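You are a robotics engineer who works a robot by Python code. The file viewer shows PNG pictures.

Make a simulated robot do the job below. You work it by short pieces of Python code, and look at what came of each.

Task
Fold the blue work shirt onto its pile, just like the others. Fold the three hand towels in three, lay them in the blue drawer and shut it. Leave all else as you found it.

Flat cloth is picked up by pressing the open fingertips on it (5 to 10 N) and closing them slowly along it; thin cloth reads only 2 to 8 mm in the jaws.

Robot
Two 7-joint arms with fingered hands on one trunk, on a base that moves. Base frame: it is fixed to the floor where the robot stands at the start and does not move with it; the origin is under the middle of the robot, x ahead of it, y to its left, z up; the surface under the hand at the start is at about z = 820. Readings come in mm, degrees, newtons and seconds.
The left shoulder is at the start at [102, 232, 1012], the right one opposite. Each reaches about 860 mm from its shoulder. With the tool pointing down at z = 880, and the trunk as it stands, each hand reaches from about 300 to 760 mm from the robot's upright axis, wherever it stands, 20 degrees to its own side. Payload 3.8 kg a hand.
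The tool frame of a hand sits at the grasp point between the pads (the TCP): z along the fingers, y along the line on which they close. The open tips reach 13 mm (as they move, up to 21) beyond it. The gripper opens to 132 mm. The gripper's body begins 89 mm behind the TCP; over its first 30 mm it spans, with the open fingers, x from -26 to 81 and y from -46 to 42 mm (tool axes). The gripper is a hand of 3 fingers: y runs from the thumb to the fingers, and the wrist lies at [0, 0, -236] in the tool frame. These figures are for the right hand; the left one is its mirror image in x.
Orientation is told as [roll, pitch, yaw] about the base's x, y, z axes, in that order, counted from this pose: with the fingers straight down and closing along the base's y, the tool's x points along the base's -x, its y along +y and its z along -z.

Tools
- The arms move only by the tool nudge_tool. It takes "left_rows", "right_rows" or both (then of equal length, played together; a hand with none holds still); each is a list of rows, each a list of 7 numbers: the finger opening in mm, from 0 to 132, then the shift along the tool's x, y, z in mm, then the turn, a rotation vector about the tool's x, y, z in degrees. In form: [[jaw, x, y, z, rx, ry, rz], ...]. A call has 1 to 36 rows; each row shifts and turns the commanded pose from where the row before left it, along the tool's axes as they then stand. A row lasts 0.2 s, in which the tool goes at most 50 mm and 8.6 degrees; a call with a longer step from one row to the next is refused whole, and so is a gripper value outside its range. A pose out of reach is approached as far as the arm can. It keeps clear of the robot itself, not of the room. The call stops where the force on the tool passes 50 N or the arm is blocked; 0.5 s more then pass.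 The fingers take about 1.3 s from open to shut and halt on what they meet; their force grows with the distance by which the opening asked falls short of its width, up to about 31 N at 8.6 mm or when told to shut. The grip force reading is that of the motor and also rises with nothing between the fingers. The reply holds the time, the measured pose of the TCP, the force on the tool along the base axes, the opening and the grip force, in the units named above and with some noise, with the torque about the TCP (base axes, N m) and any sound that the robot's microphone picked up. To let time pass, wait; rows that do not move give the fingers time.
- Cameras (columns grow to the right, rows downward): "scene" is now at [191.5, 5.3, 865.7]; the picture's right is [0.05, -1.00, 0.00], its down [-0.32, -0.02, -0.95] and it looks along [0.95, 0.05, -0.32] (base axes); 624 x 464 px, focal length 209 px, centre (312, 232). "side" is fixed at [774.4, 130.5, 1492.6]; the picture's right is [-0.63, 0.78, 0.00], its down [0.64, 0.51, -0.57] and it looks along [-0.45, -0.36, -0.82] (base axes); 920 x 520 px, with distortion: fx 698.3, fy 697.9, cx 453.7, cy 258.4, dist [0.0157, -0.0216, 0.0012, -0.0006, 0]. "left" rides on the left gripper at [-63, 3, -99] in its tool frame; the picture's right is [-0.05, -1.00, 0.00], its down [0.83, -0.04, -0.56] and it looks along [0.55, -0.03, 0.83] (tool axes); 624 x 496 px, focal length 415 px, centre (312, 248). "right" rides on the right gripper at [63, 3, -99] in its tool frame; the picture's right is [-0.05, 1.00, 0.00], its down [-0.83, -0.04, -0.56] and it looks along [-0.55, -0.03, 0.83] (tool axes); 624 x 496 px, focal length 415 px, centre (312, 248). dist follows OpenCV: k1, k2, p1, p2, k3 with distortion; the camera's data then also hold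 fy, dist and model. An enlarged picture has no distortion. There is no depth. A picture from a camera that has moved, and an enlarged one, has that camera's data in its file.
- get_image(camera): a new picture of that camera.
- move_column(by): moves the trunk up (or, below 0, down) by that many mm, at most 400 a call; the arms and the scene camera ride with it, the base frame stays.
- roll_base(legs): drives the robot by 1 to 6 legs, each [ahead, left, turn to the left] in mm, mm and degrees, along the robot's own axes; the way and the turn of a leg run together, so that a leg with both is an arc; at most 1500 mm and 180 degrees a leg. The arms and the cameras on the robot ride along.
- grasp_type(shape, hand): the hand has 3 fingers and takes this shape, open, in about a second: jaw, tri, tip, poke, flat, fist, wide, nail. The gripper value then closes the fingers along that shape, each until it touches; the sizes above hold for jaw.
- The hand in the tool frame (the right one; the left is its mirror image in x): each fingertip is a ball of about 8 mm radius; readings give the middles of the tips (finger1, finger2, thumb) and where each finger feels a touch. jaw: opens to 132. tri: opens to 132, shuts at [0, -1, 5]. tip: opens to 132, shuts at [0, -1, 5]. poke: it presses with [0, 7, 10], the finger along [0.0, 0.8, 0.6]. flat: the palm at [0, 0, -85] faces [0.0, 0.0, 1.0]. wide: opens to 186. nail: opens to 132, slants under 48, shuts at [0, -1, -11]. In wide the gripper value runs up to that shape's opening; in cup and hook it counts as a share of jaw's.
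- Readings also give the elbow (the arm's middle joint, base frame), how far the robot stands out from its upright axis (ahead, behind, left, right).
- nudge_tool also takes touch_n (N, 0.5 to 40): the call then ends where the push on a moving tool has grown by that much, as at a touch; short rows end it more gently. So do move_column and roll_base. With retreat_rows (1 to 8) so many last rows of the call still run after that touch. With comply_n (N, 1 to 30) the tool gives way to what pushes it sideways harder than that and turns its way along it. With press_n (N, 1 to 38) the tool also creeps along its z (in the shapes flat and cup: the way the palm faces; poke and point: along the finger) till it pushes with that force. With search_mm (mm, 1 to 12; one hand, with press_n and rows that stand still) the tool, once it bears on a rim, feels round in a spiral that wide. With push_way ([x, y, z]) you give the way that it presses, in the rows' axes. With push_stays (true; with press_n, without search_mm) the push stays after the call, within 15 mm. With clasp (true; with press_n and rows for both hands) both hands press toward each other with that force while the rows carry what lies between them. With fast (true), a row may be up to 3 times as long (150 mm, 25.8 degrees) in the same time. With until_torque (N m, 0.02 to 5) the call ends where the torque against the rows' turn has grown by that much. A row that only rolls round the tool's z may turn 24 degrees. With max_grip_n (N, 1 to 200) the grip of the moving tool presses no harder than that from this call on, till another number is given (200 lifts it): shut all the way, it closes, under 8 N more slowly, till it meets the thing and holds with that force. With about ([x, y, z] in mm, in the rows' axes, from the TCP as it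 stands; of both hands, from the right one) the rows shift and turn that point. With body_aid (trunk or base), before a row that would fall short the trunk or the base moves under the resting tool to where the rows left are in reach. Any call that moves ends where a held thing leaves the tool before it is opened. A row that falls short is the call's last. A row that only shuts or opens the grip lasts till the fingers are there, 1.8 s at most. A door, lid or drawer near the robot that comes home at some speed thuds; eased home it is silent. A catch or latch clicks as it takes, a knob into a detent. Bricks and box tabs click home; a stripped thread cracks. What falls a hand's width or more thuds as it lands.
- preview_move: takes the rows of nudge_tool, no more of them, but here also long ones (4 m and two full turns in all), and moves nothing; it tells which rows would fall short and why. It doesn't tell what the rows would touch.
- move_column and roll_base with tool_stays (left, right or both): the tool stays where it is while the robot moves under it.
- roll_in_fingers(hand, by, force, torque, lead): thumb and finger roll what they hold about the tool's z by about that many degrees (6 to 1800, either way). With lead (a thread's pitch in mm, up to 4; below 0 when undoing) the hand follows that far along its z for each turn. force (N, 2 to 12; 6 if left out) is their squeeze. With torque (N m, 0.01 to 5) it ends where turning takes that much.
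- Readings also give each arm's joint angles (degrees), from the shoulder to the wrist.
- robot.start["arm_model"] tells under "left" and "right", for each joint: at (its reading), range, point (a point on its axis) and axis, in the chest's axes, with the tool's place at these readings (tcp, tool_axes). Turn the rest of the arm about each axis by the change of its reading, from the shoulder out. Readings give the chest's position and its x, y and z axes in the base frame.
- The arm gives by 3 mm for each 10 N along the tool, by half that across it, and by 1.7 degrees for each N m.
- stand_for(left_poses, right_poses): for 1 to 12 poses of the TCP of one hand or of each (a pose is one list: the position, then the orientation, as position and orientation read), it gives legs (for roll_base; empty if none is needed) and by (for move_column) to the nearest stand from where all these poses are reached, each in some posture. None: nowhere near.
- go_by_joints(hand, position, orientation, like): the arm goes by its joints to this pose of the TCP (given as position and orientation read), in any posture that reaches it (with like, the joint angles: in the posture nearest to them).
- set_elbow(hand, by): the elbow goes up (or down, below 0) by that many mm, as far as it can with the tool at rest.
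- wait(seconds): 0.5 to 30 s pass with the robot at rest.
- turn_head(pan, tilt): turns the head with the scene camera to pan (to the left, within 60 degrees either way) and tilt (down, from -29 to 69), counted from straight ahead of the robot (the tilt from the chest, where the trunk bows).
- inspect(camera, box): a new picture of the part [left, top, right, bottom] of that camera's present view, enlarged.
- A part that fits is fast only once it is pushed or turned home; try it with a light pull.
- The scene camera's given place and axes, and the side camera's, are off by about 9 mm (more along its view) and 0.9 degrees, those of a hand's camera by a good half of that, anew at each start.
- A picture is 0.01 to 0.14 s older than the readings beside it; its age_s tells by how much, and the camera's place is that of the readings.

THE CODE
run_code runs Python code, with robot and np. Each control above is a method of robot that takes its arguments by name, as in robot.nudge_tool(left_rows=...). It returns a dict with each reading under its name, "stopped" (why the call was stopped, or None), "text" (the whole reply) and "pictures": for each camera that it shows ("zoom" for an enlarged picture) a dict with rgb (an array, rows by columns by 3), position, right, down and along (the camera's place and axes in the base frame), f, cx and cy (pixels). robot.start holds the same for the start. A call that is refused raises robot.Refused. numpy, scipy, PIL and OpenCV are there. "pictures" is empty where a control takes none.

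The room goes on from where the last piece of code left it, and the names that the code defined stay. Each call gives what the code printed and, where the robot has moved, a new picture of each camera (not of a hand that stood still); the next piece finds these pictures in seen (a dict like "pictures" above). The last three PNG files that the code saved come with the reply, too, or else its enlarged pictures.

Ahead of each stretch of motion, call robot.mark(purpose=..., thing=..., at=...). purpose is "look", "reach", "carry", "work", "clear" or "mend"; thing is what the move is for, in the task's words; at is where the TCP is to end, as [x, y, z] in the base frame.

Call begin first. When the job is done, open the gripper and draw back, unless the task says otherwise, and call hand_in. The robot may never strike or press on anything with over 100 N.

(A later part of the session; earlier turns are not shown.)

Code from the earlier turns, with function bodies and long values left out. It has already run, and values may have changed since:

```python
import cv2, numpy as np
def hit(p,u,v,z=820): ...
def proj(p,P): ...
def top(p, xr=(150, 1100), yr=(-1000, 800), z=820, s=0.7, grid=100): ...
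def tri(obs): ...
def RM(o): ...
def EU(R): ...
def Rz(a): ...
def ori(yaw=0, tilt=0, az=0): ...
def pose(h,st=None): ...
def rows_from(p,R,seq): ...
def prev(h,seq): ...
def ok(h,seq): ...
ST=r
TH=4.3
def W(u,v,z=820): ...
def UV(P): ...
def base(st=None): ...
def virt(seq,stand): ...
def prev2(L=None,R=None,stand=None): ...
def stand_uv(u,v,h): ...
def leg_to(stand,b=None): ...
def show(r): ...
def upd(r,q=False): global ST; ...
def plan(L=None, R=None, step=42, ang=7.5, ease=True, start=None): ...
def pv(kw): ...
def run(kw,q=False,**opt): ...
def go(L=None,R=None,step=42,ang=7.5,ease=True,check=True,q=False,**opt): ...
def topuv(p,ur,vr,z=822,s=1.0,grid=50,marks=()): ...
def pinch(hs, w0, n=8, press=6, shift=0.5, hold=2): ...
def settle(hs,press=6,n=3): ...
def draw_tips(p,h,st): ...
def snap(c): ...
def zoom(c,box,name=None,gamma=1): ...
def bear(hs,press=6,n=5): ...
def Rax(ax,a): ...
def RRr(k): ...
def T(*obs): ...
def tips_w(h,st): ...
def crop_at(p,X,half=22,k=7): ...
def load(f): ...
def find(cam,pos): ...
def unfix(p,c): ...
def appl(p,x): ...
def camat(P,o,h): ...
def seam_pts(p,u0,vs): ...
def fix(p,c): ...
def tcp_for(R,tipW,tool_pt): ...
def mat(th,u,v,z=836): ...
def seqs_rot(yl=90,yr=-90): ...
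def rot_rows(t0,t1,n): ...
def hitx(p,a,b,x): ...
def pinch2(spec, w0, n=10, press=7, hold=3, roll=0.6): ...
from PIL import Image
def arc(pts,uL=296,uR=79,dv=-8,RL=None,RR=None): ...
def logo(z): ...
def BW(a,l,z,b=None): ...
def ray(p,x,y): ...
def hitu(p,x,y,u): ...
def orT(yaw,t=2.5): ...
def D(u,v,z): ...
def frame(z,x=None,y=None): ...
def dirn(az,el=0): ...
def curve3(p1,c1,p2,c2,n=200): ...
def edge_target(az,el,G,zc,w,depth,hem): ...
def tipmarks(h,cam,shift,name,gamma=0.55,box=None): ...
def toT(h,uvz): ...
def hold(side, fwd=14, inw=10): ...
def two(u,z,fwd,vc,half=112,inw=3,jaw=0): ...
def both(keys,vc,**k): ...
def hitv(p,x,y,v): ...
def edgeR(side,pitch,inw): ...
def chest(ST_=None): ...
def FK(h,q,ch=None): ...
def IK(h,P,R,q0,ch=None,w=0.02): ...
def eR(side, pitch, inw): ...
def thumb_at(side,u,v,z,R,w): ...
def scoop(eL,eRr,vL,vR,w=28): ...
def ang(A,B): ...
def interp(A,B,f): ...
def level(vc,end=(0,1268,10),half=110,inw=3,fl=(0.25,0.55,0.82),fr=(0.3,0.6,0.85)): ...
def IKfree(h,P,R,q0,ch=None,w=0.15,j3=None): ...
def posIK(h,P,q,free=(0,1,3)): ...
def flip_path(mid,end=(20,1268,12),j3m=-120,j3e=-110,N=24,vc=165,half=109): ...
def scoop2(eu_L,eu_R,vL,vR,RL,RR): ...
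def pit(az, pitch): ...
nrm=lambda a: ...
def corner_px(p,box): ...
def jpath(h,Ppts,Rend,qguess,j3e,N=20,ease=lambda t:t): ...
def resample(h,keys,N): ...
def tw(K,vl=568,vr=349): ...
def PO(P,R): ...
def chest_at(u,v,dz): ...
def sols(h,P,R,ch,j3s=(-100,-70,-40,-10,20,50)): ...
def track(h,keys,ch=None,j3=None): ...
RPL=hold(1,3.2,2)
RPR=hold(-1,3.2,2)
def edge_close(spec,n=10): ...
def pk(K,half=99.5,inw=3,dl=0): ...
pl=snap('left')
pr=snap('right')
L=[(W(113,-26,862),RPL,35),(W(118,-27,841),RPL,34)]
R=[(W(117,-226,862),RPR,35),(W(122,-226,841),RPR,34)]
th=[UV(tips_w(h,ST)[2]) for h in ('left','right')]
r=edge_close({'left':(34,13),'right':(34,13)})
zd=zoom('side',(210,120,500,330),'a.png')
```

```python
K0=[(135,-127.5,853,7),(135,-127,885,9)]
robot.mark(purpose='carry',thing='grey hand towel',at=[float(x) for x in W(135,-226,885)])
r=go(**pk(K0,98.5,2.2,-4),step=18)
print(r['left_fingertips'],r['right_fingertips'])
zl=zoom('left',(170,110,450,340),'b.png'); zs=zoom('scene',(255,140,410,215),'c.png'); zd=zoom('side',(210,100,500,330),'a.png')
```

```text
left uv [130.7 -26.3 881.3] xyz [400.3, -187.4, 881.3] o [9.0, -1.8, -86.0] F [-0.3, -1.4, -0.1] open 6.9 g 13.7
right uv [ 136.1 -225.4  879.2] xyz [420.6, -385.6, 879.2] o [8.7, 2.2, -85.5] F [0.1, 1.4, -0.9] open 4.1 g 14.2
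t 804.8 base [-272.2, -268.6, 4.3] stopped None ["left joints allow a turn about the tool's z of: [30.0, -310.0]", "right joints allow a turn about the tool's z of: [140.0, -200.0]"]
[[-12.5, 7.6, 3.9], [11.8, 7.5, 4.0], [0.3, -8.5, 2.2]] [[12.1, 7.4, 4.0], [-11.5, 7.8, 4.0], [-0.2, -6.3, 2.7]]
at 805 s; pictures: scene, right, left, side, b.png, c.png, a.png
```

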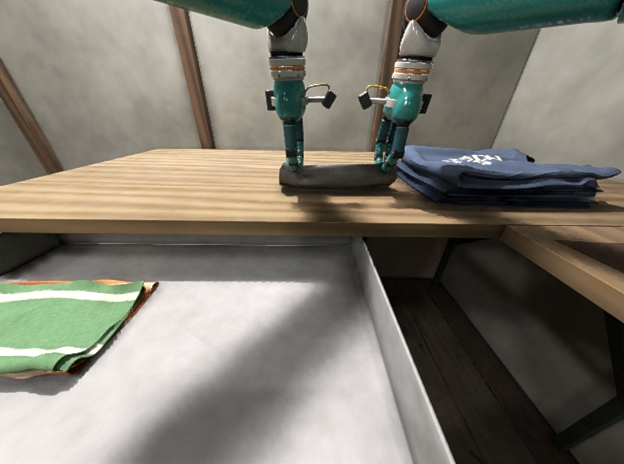

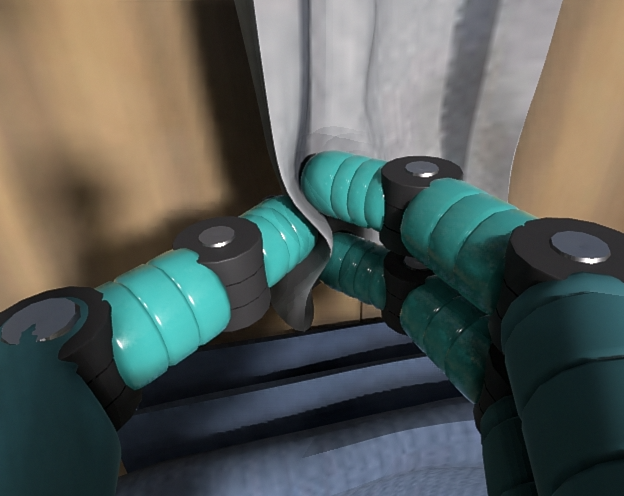

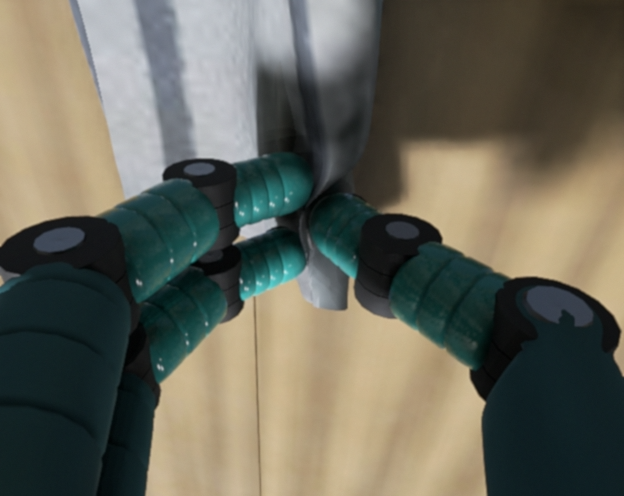

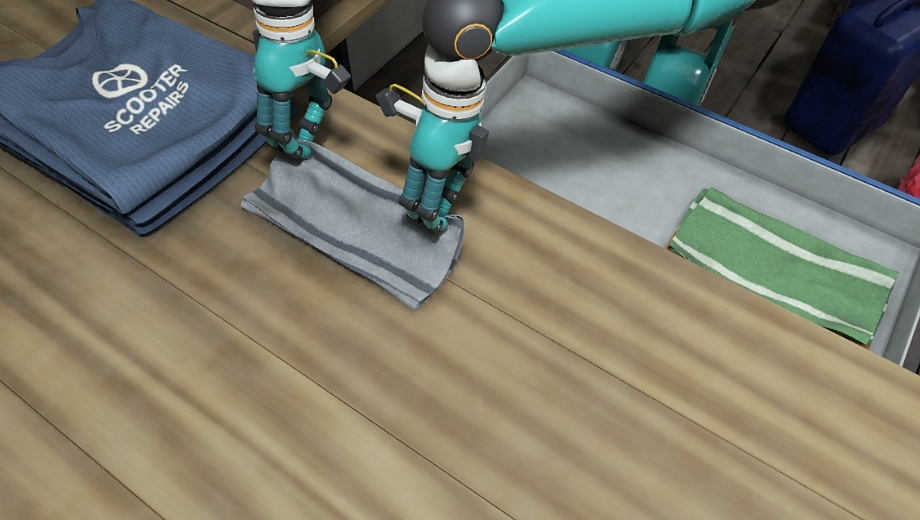

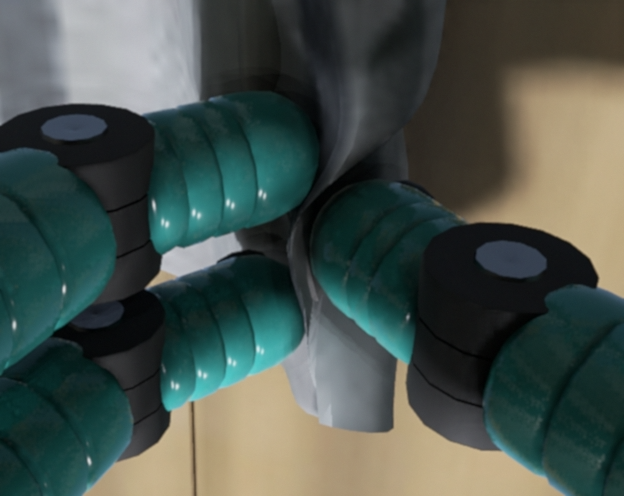

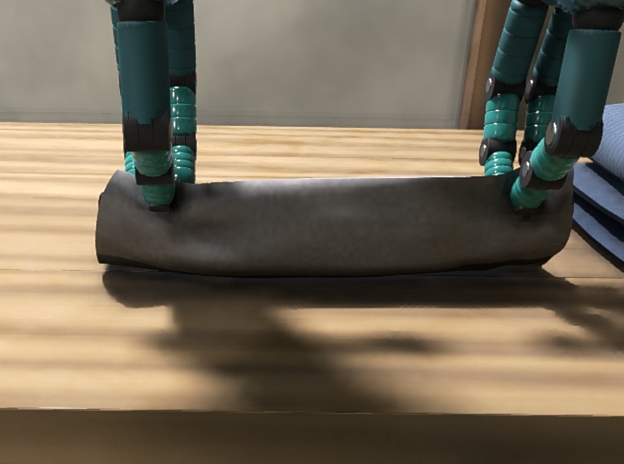

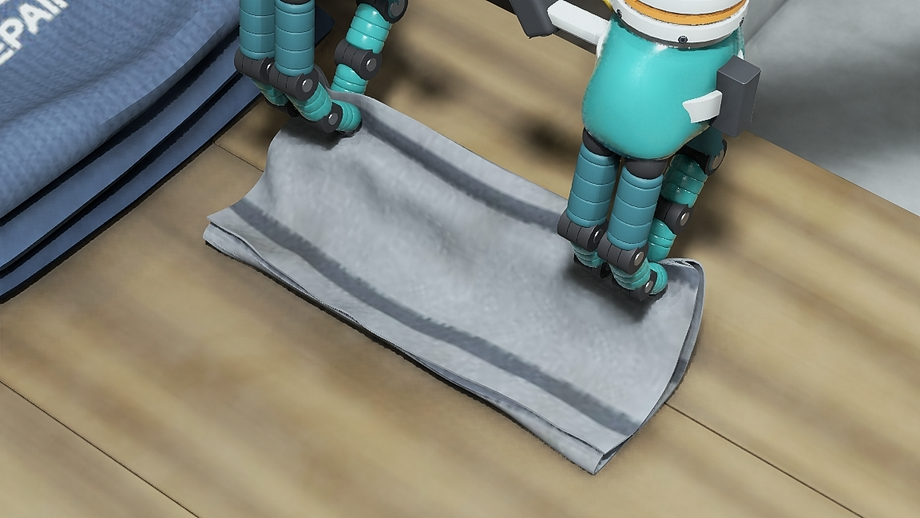

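```python
K1=[(130,-124,925,12),(108,-110,966,14),(35,-50,990,16),(-42,8,960,18),(-56,20,885,18)]
K2=[(-62,20,856,19),(-74,20,834,19),(-98,20,809,18),(-130,20,782,15),(-159,20,761,11),(-177,20,750,7)]
print(pv(plan(**pk(K1+K2,98.5,2.2,-4))))
robot.mark(purpose='carry',thing='grey hand towel',at=[float(x) for x in W(-56,-78,885)])
r=go(**pk(K1,98.5,2.2,-4),step=32)
print(r['left_fingertips'],r['right_fingertips'],ST['left_joint angles'],ST['right_joint angles'])
zd=zoom('side',(440,60,700,280),'a.png'); zs=zoom('scene',(110,130,390,340),'b.png',0.7)
```

```text
every row is in reach
left uv [-58.3 118.2 882.7] xyz [201.0, -57.5, 882.7] o [18.2, -2.1, -86.4] F [-0.7, -0.6, 0.1] open 6.8 g 14.5
right uv [-56.8 -79.  885.2] xyz [217.3, -254.0, 885.2] o [18.0, 1.8, -85.1] F [-0.8, -0.5, 0.6] open 4.1 g 14.2
t 807.9 base [-272.2, -268.6, 4.3] stopped None ["left joints allow a turn about the tool's z of: [70.0, -290.0]", "right joints allow a turn about the tool's z of: [100.0, -260.0]"]
[[-12.5, 7.6, 3.9], [11.8, 7.5, 4.0], [0.3, -8.5, 2.2]] [[12.1, 7.4, 4.0], [-11.5, 7.8, 4.0], [-0.2, -5.5, 2.4]] [87.1, 69.4, -63.0, 124.2, -109.6, 82.3, -104.6] [93.6, 39.8, -63.2, 110.7, 64.4, -95.2, 86.4]
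at 808 s; pictures: scene, right, left, side, a.png, b.png
```

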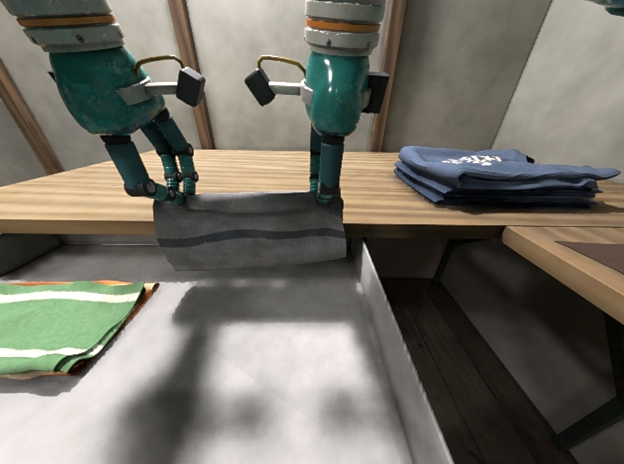

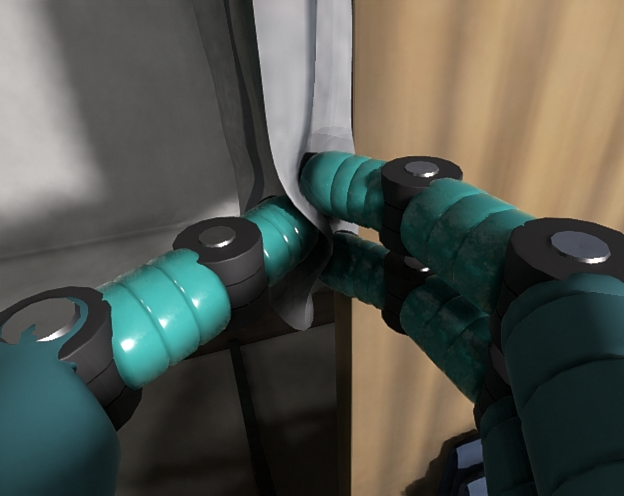

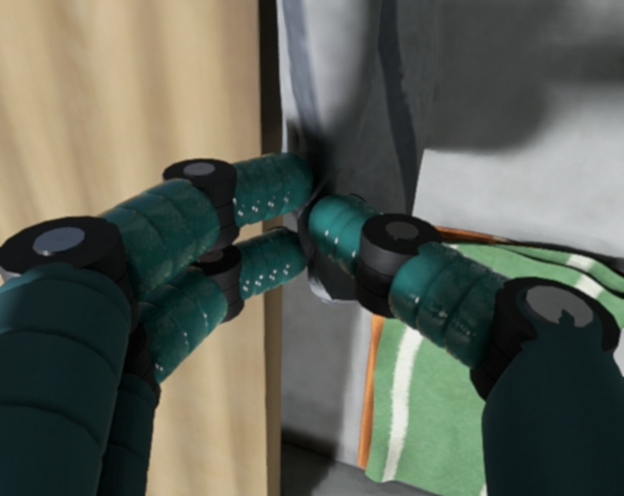

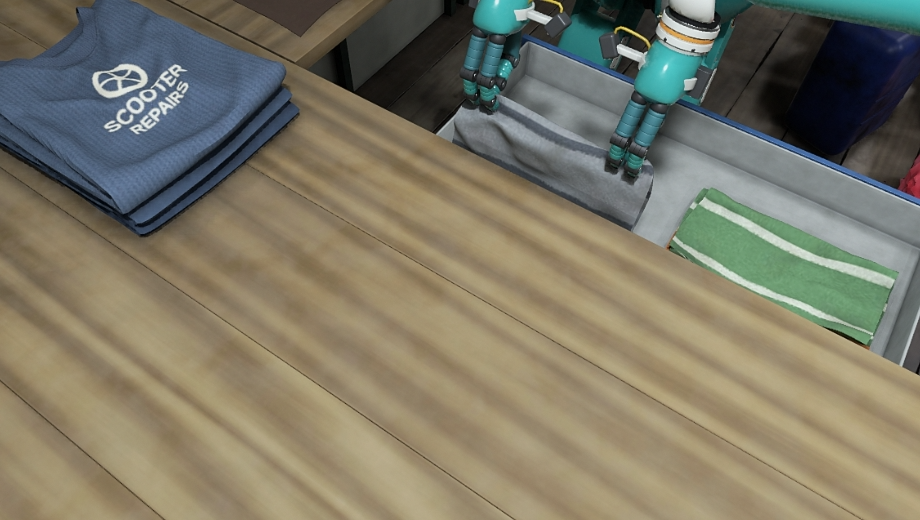

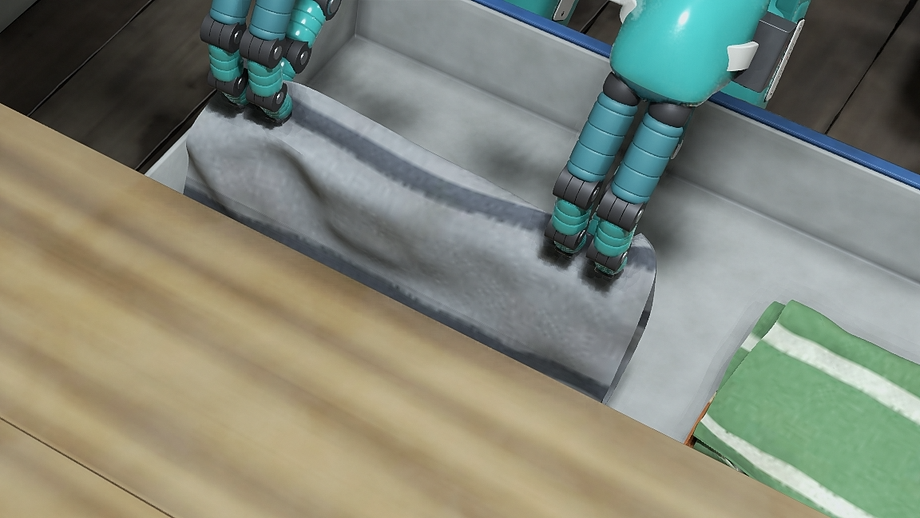

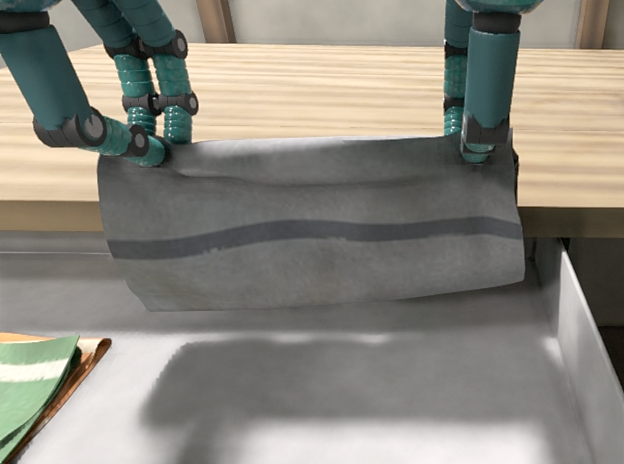

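```python
ps=snap('scene'); pl=snap('left'); pr=snap('right')
print('bottom L',T((ps,168,262),(pl,425,150)),'bottom R',T((ps,346,257),(pr,240,212)))
K2=[(-62,21,862,19),(-74,21,840,19),(-98,22,813,18),(-130,22,784,15),(-159,22,762,11),(-178,22,750,7)]
robot.mark(purpose='carry',thing='grey hand towel',at=[float(x) for x in W(-178,-76,750)])
r=go(**pk(K2,98.5,2.2,-5),step=20)
print(r['left_fingertips'],r['right_fingertips'],ST['left_joint angles'],ST['right_joint angles'])
zd=zoom('side',(440,60,700,280),'a.png'); zs=zoom('scene',(100,230,390,420),'b.png',0.8)
```

```text
bottom L (array([-90.4, 132.2, 797.2]), array([14.8, 14.8])) bottom R (array([ -63.6, -119.2,  779.7]), array([2.6, 2.6]))
left uv [-184.   119.6  751.5] xyz [75.5, -65.5, 751.5] o [6.8, -2.1, -86.0] F [-0.1, 0.6, -0.5] open 6.5 g 14.0
right uv [-177.2  -77.2  748.6] xyz [97.1, -261.3, 748.6] o [7.1, 2.3, -85.5] F [0.0, 0.9, 0.4] open 4.1 g 14.1
t 811.2 base [-272.2, -268.6, 4.3] stopped None ["left joints allow a turn about the tool's z of: [90.0, -290.0]", "right joints allow a turn about the tool's z of: [100.0, -330.0]"]
[[-12.5, 7.6, 3.9], [11.8, 7.5, 4.0], [0.3, -8.5, 2.2]] [[12.3, 5.6, 4.5], [-11.5, 7.8, 4.0], [-0.2, -5.5, 2.4]] [71.1, 66.9, -71.7, 133.9, -121.8, 78.8, -94.3] [79.4, 35.9, -73.4, 118.9, 56.7, -90.9, 97.4]
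at 811 s; pictures: scene, right, left, side, a.png, b.png
```

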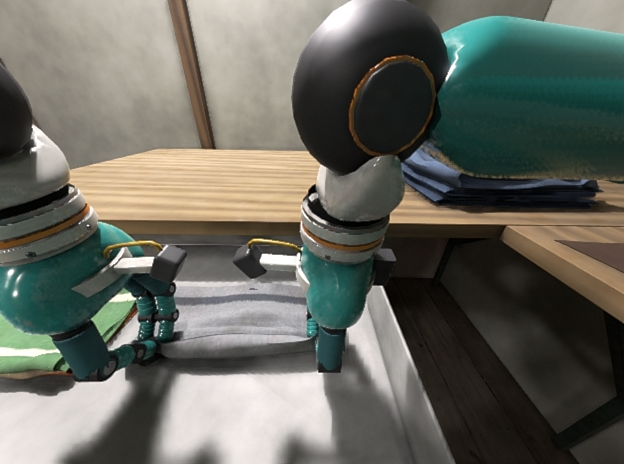

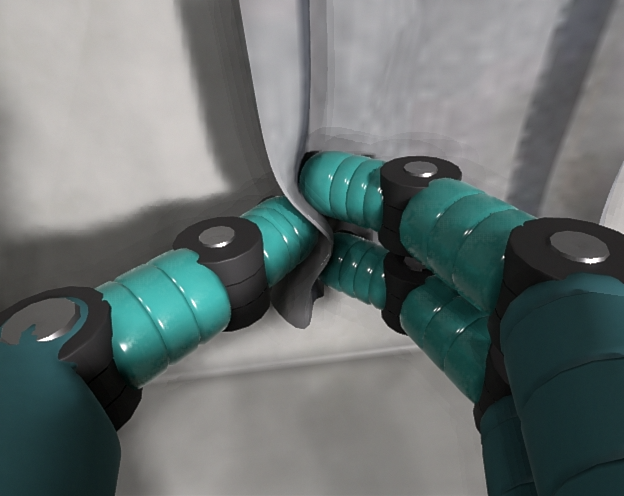

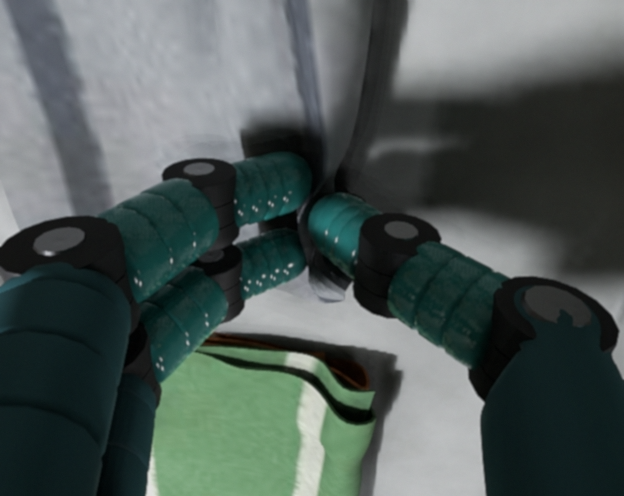

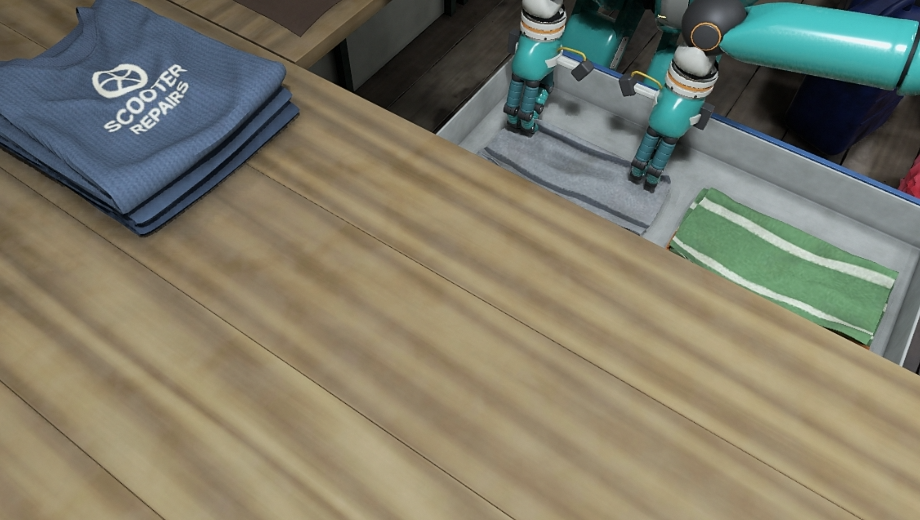

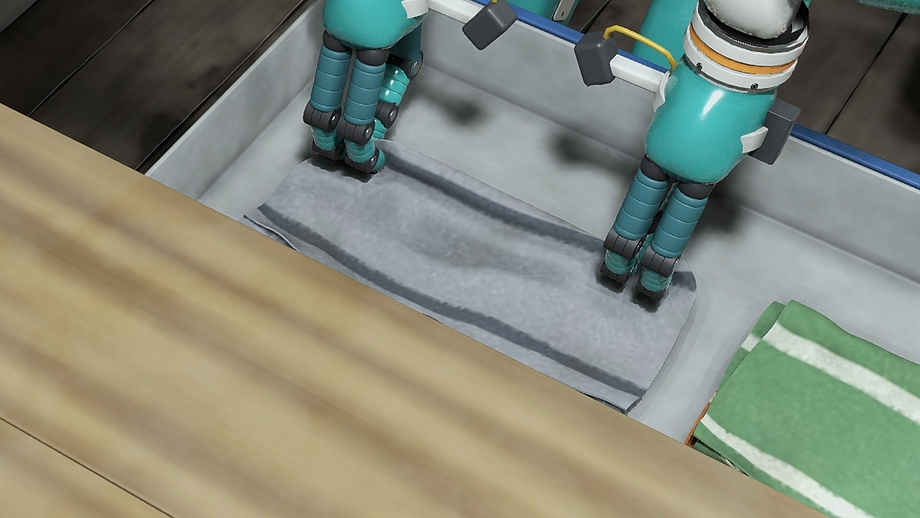

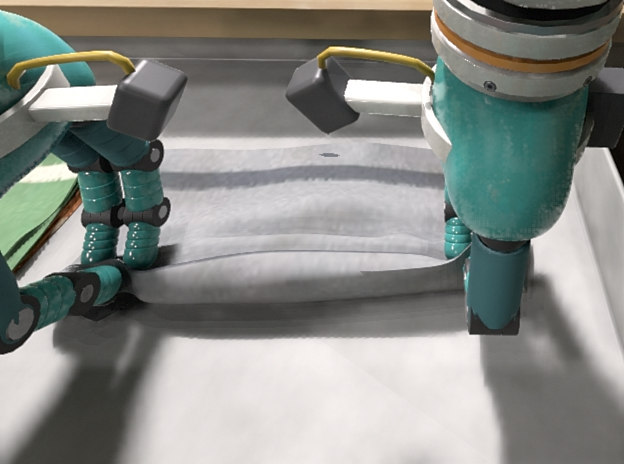

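```python
robot.mark(purpose='clear',thing='grey hand towel',at=[float(x) for x in W(-197,-76,775)])
rows=[[24,0,-9,0,0,0,0],[44,0,-10,0,0,0,0],[46,0,-1,-8,0.5,0,0],[42,0,4,-18,1,0,0]]
print(pv(dict(left_rows=rows,right_rows=rows)))
r=run(dict(left_rows=rows,right_rows=rows))
zd=zoom('side',(440,60,700,280),'a.png'); zs=zoom('scene',(100,230,390,420),'b.png',0.8)
```

```text
every row is in reach
left uv [-203.3  121.7  774.4] xyz [56.1, -64.9, 774.4] o [5.6, -2.0, -85.9] F [-0.2, -1.0, 1.3] open 41.1 g 0.1
right uv [-197.7  -77.1  773.8] xyz [76.6, -262.7, 773.8] o [5.7, 2.3, -85.1] F [0.0, -0.1, 0.1] open 41.5 g 0.0
t 812.6 base [-272.2, -268.6, 4.3] stopped None ["left joints allow a turn about the tool's z of: [90.0, -280.0]", "right joints allow a turn about the tool's z of: [80.0, -290.0]"]
at 813 s; pictures: scene, right, left, side, a.png, b.png
```

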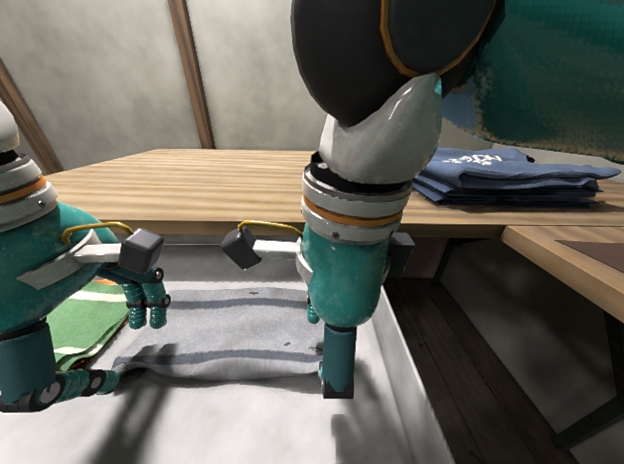

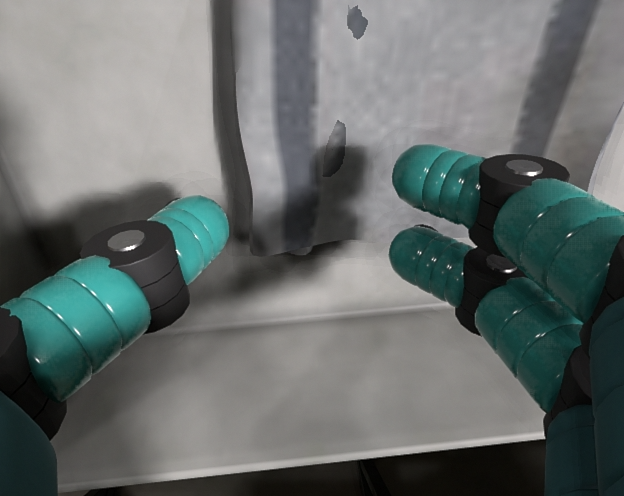

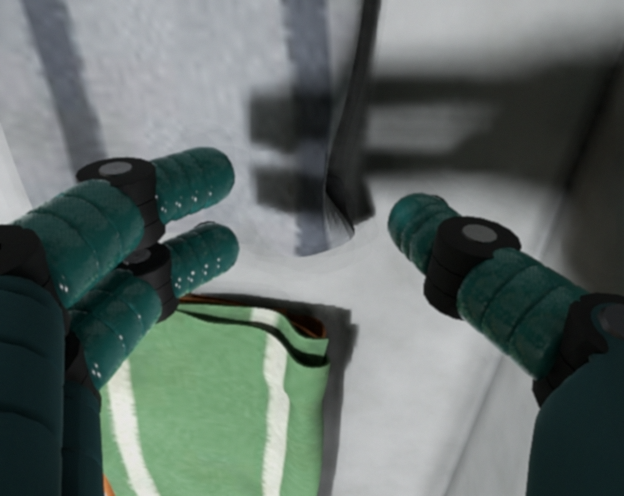

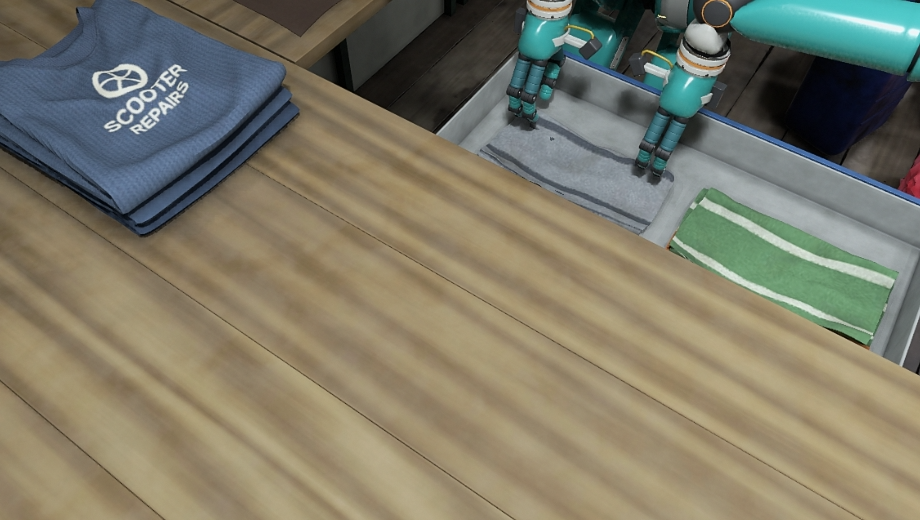

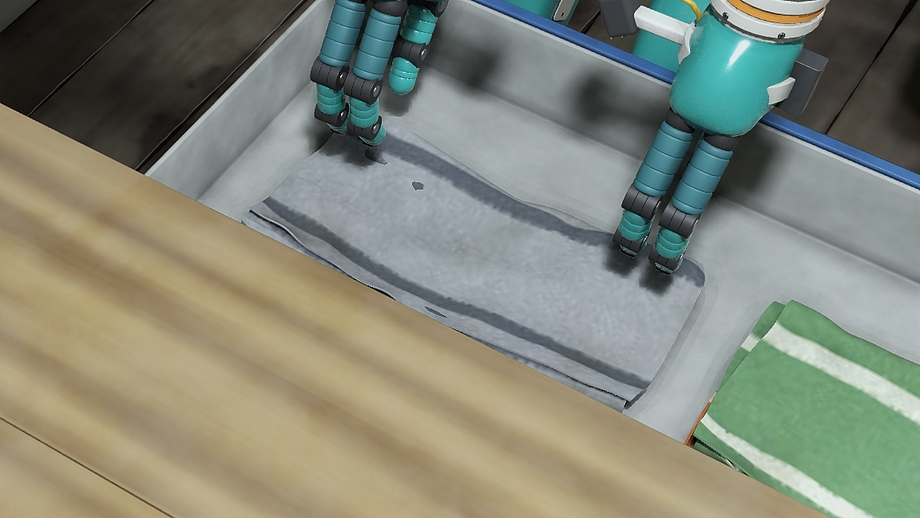

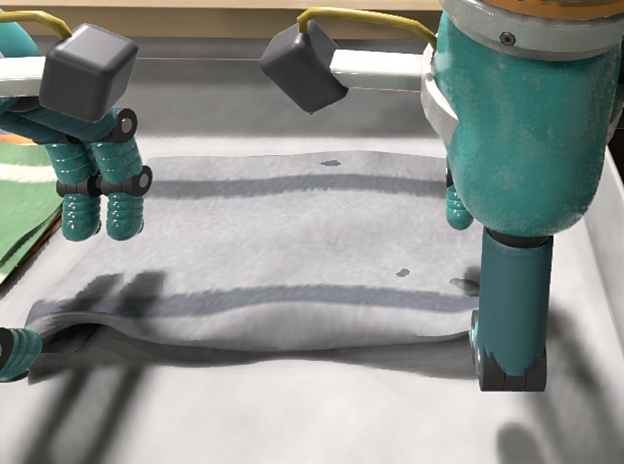

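```python
ps=snap('scene'); pd=snap('side')
a=topuv(ps,(-260,0),(-170,220),732,2.0); b=topuv(pd,(-260,0),(-170,220),732,2.0)
Image.fromarray(np.vstack([np.array(a),np.array(b)])).save('a.png')
zl=zoom('left',(230,100,430,290),'b.png',0.7); zs=zoom('scene',(100,335,200,405),'c.png',0.6)
```

```text
at 813 s; pictures: a.png, b.png, c.png
```

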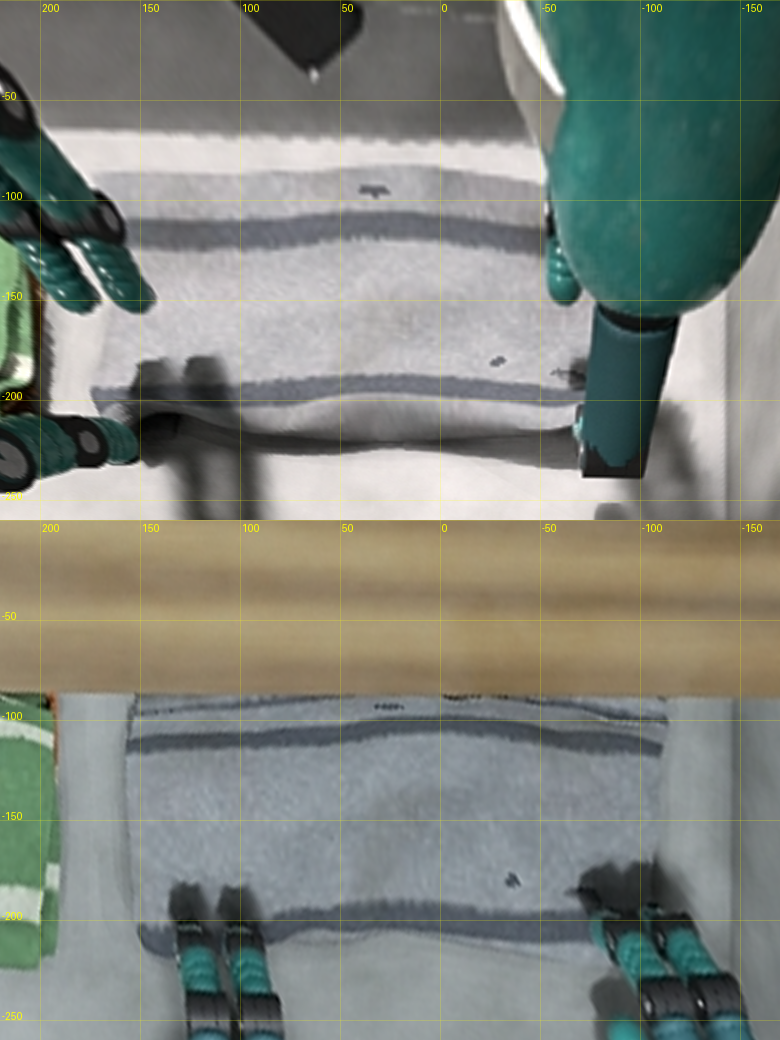

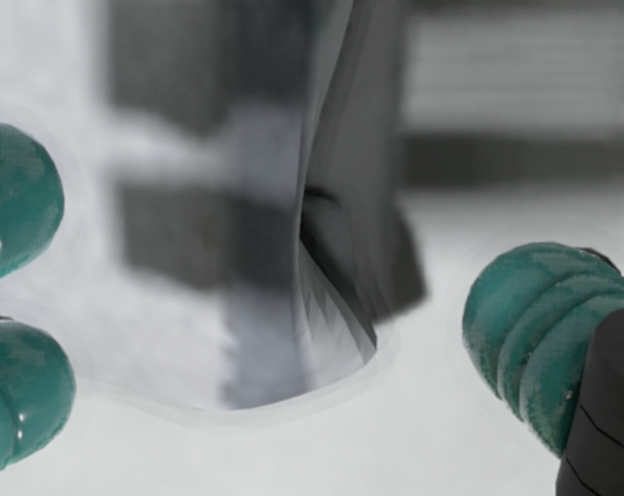

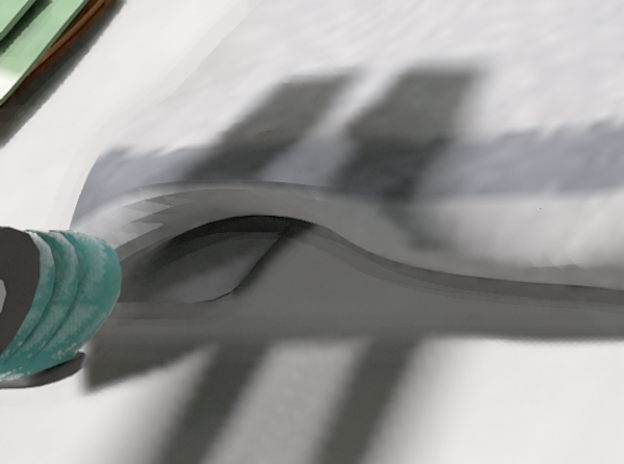

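```python
print('canister',[UV(hit(pd,x,y,0)).round() for x,y in ((786,122),(832,156),(890,105))],'red',UV(hit(pd,900,190,30)).round())
zd=zoom('side',(700,0,920,230),'a.png',0.7)
print(ST['stands out'])
ch=chest_at(-660,400,0)
R3=[(W(-311,379,839),hold(-1,5,2),40),(W(-352,320,838),eR(-1,66,8),40),(W(-385,235,812),eR(-1,42,10),40),(W(-390,175,772),eR(-1,25,4),42),(W(-372,164,759),eR(-1,22,0),42),(W(-336,164,743),eR(-1,22,0),40),(W(-36,164,743),eR(-1,22,0),40)]
track('right',R3,ch)
```

```text
canister [array([-1322.,   230.,     0.]), array([-1260.,   388.,     0.]), array([-1576.,   471.,     0.])] red [-1201.   579.    30.]
[423.0, 280.0, 547.0, 382.0]
[-311.  379.  839.] [ 69.  32. -71. 113.  63. -91.  91.] 0.0 sh-wr 392
[-352.  320.  838.] [ 51.  43. -71. 140.  30. -95.  95.] 0.0 sh-wr 269
[-385.  235.  812.] [  9.  56. -66. 144. -25. -73.  82.] 10.2 sh-wr 249
[-390.  175.  772.] [ -4.  58. -66. 130. -60. -64. 100.] 0.0 sh-wr 317
[-372.  164.  759.] [ -2.  54. -66. 125. -62. -66. 102.] 0.0 sh-wr 340
[-336.  164.  743.] [  3.  53. -66. 119. -58. -65. 104.] 0.0 sh-wr 366
[-36. 164. 743.] [ 42.  40. -66.  76. -31. -42. 105.] 0.0 sh-wr 525
at 813 s; pictures: a.png
```

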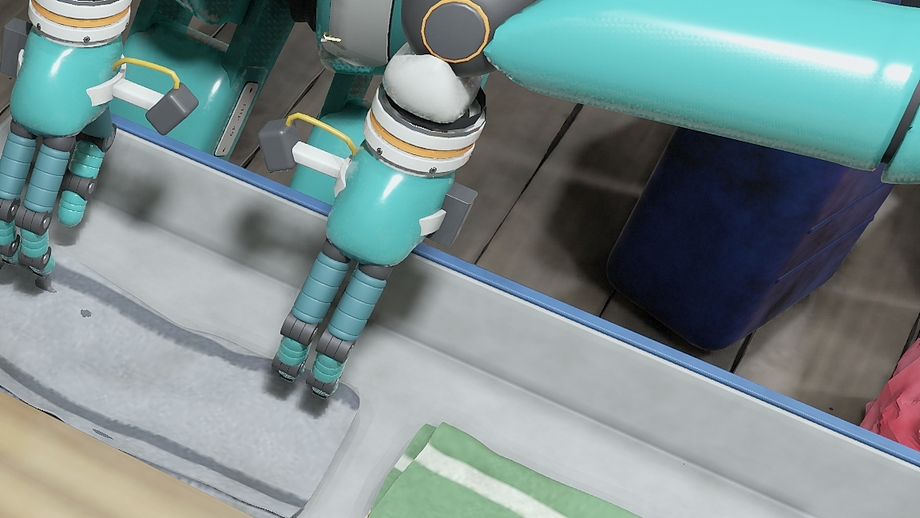

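```python
robot.mark(purpose='clear',thing='grey hand towel',at=[float(x) for x in W(-198,-77,839)])
r=upd(robot.move_column(by=66))
for h in ('left','right'): print([UV(t) for t in tips_w(h,ST)])
ps=snap('scene'); Image.fromarray(ps['rgb']).resize((1248,928),Image.BICUBIC).save('a.png')
zmin=min(UV(t)[2] for h in ('left','right') for t in tips_w(h,ST)); assert zmin>820
R3=[(W(-372,300,832),eR(-1,68,6),40),(W(-388,228,808),eR(-1,44,8),40),(W(-388,176,772),eR(-1,26,4),42),(W(-368,164,757),eR(-1,22,2),42),(W(-336,164,743),eR(-1,22,2),40)]+[(W(u,164,743),eR(-1,22,2),0) for u in (-260,-180,-100,-30)]
st=stand_uv(-712,370,TH)
print(prev2(R=R3,stand=st))
```

```text
left uv [-203.1  120.6  836.8] xyz [56.4, -66.0, 836.8] o [5.2, -2.0, -86.0] F [-0.2, -0.1, 0.6] open 41.2 g 0.0
right uv [-196.5  -77.   835.6] xyz [77.8, -262.5, 835.6] o [5.2, 2.3, -85.5] F [-0.5, -0.2, 0.5] open 41.4 g 0.0
t 814.0 base [-272.2, -268.6, 4.3] stopped None ['right hand out of reach, approached as far as the arm can: row 1']
[array([-173.8,  108.2,  834.9]), array([-173.4,  131.4,  834.1]), array([-232.5,  120.2,  830.1])]
[array([-167.8,  -64.3,  834.1]), array([-167.1,  -89.2,  833.2]), array([-226.4,  -76.6,  828.7])]
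every row is in reach
at 814 s; pictures: scene, right, left, side, a.png
```

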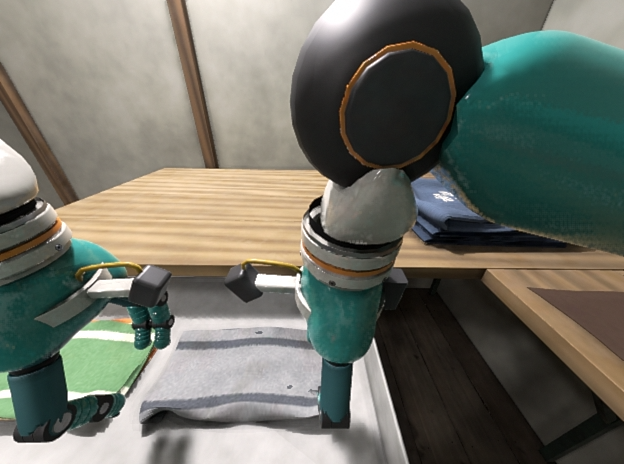

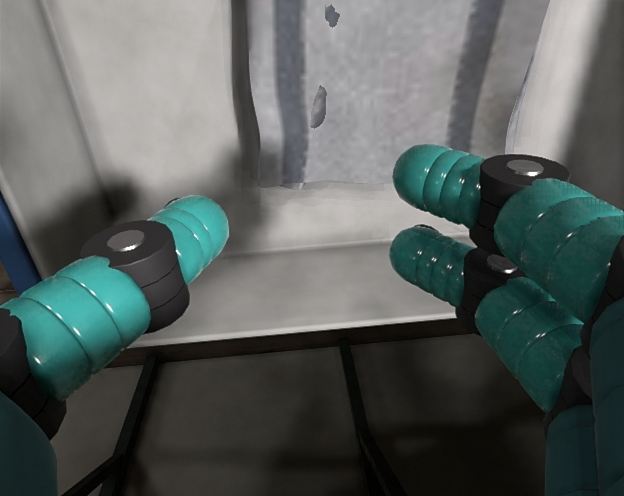

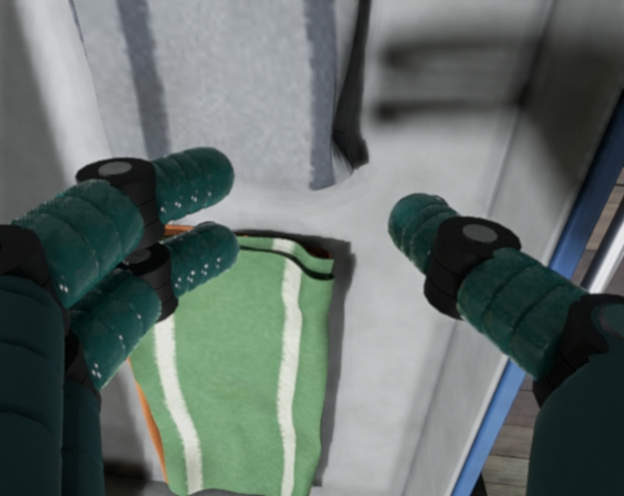

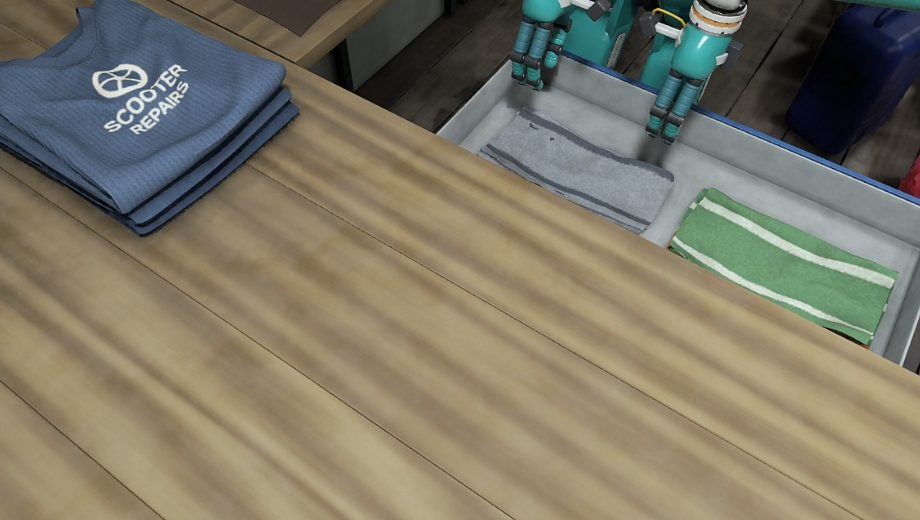

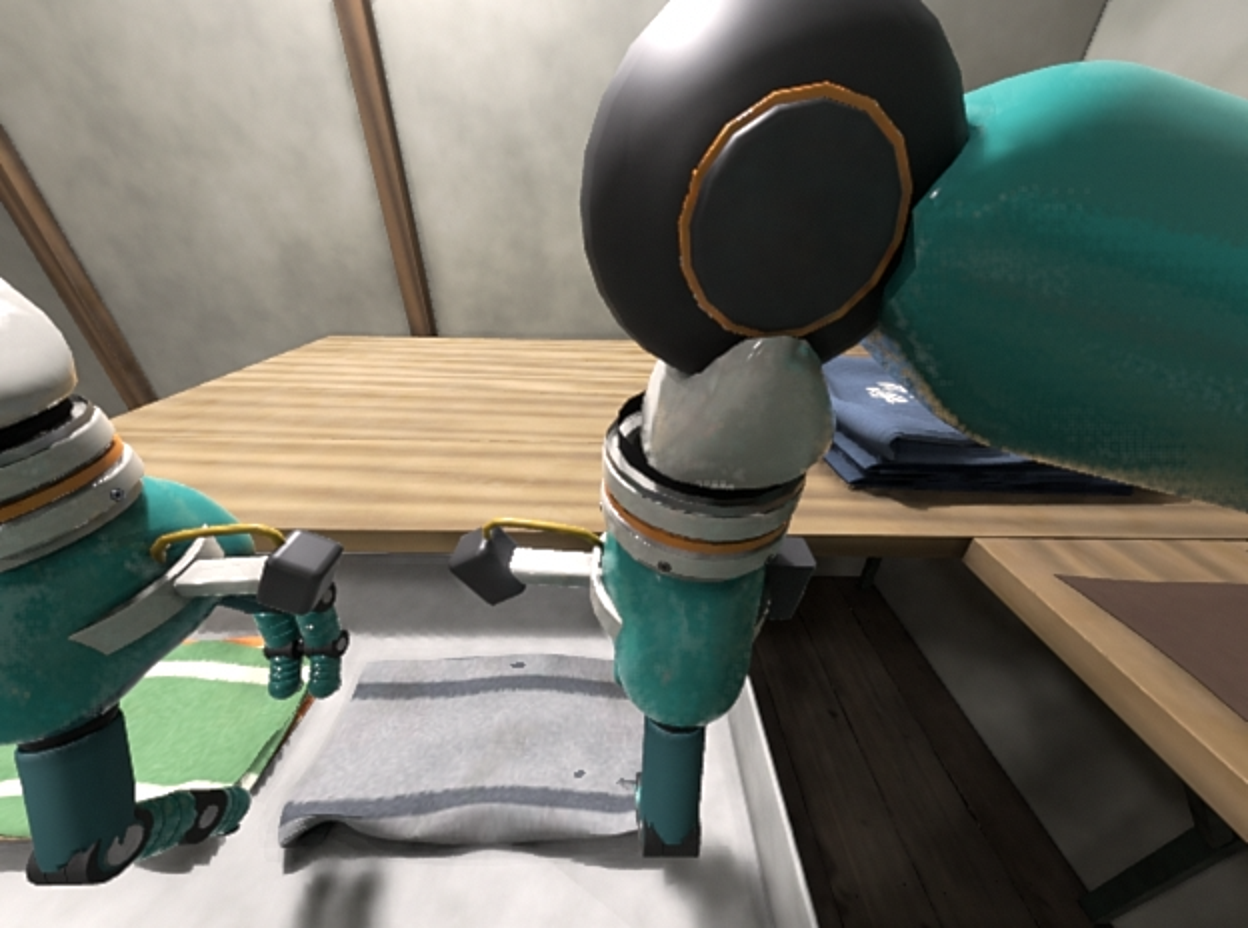

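```python
robot.mark(purpose='reach',thing='blue drawer',at=[float(x) for x in W(-363,350,836)])
r=upd(robot.roll_base(legs=[leg_to(st)]))
print(UV(np.r_[base()[:2],0]))
ps=snap('scene'); pd=snap('side')
a=topuv(pd,(-330,0),(-190,520),735,1.6); a.save('a.png')
zs=zoom('scene',(230,240,624,420),'b.png',0.8)
```

```text
left uv [-366.6  546.5  838.5] xyz [-138.5, 346.5, 838.5] o [5.5, -2.1, -86.1] F [-0.1, 1.2, -0.6] open 41.2 g 0.1
right uv [-359.4  347.1  837.6] xyz [-116.4, 148.2, 837.6] o [5.6, 2.2, -85.7] F [-0.9, 0.1, 0.2] open 41.4 g 0.1
t 818.1 base [-466.7, 143.8, 3.8] stopped None []
[-709.  369.    0.]
at 818 s; pictures: scene, right, left, side, a.png, b.png
```

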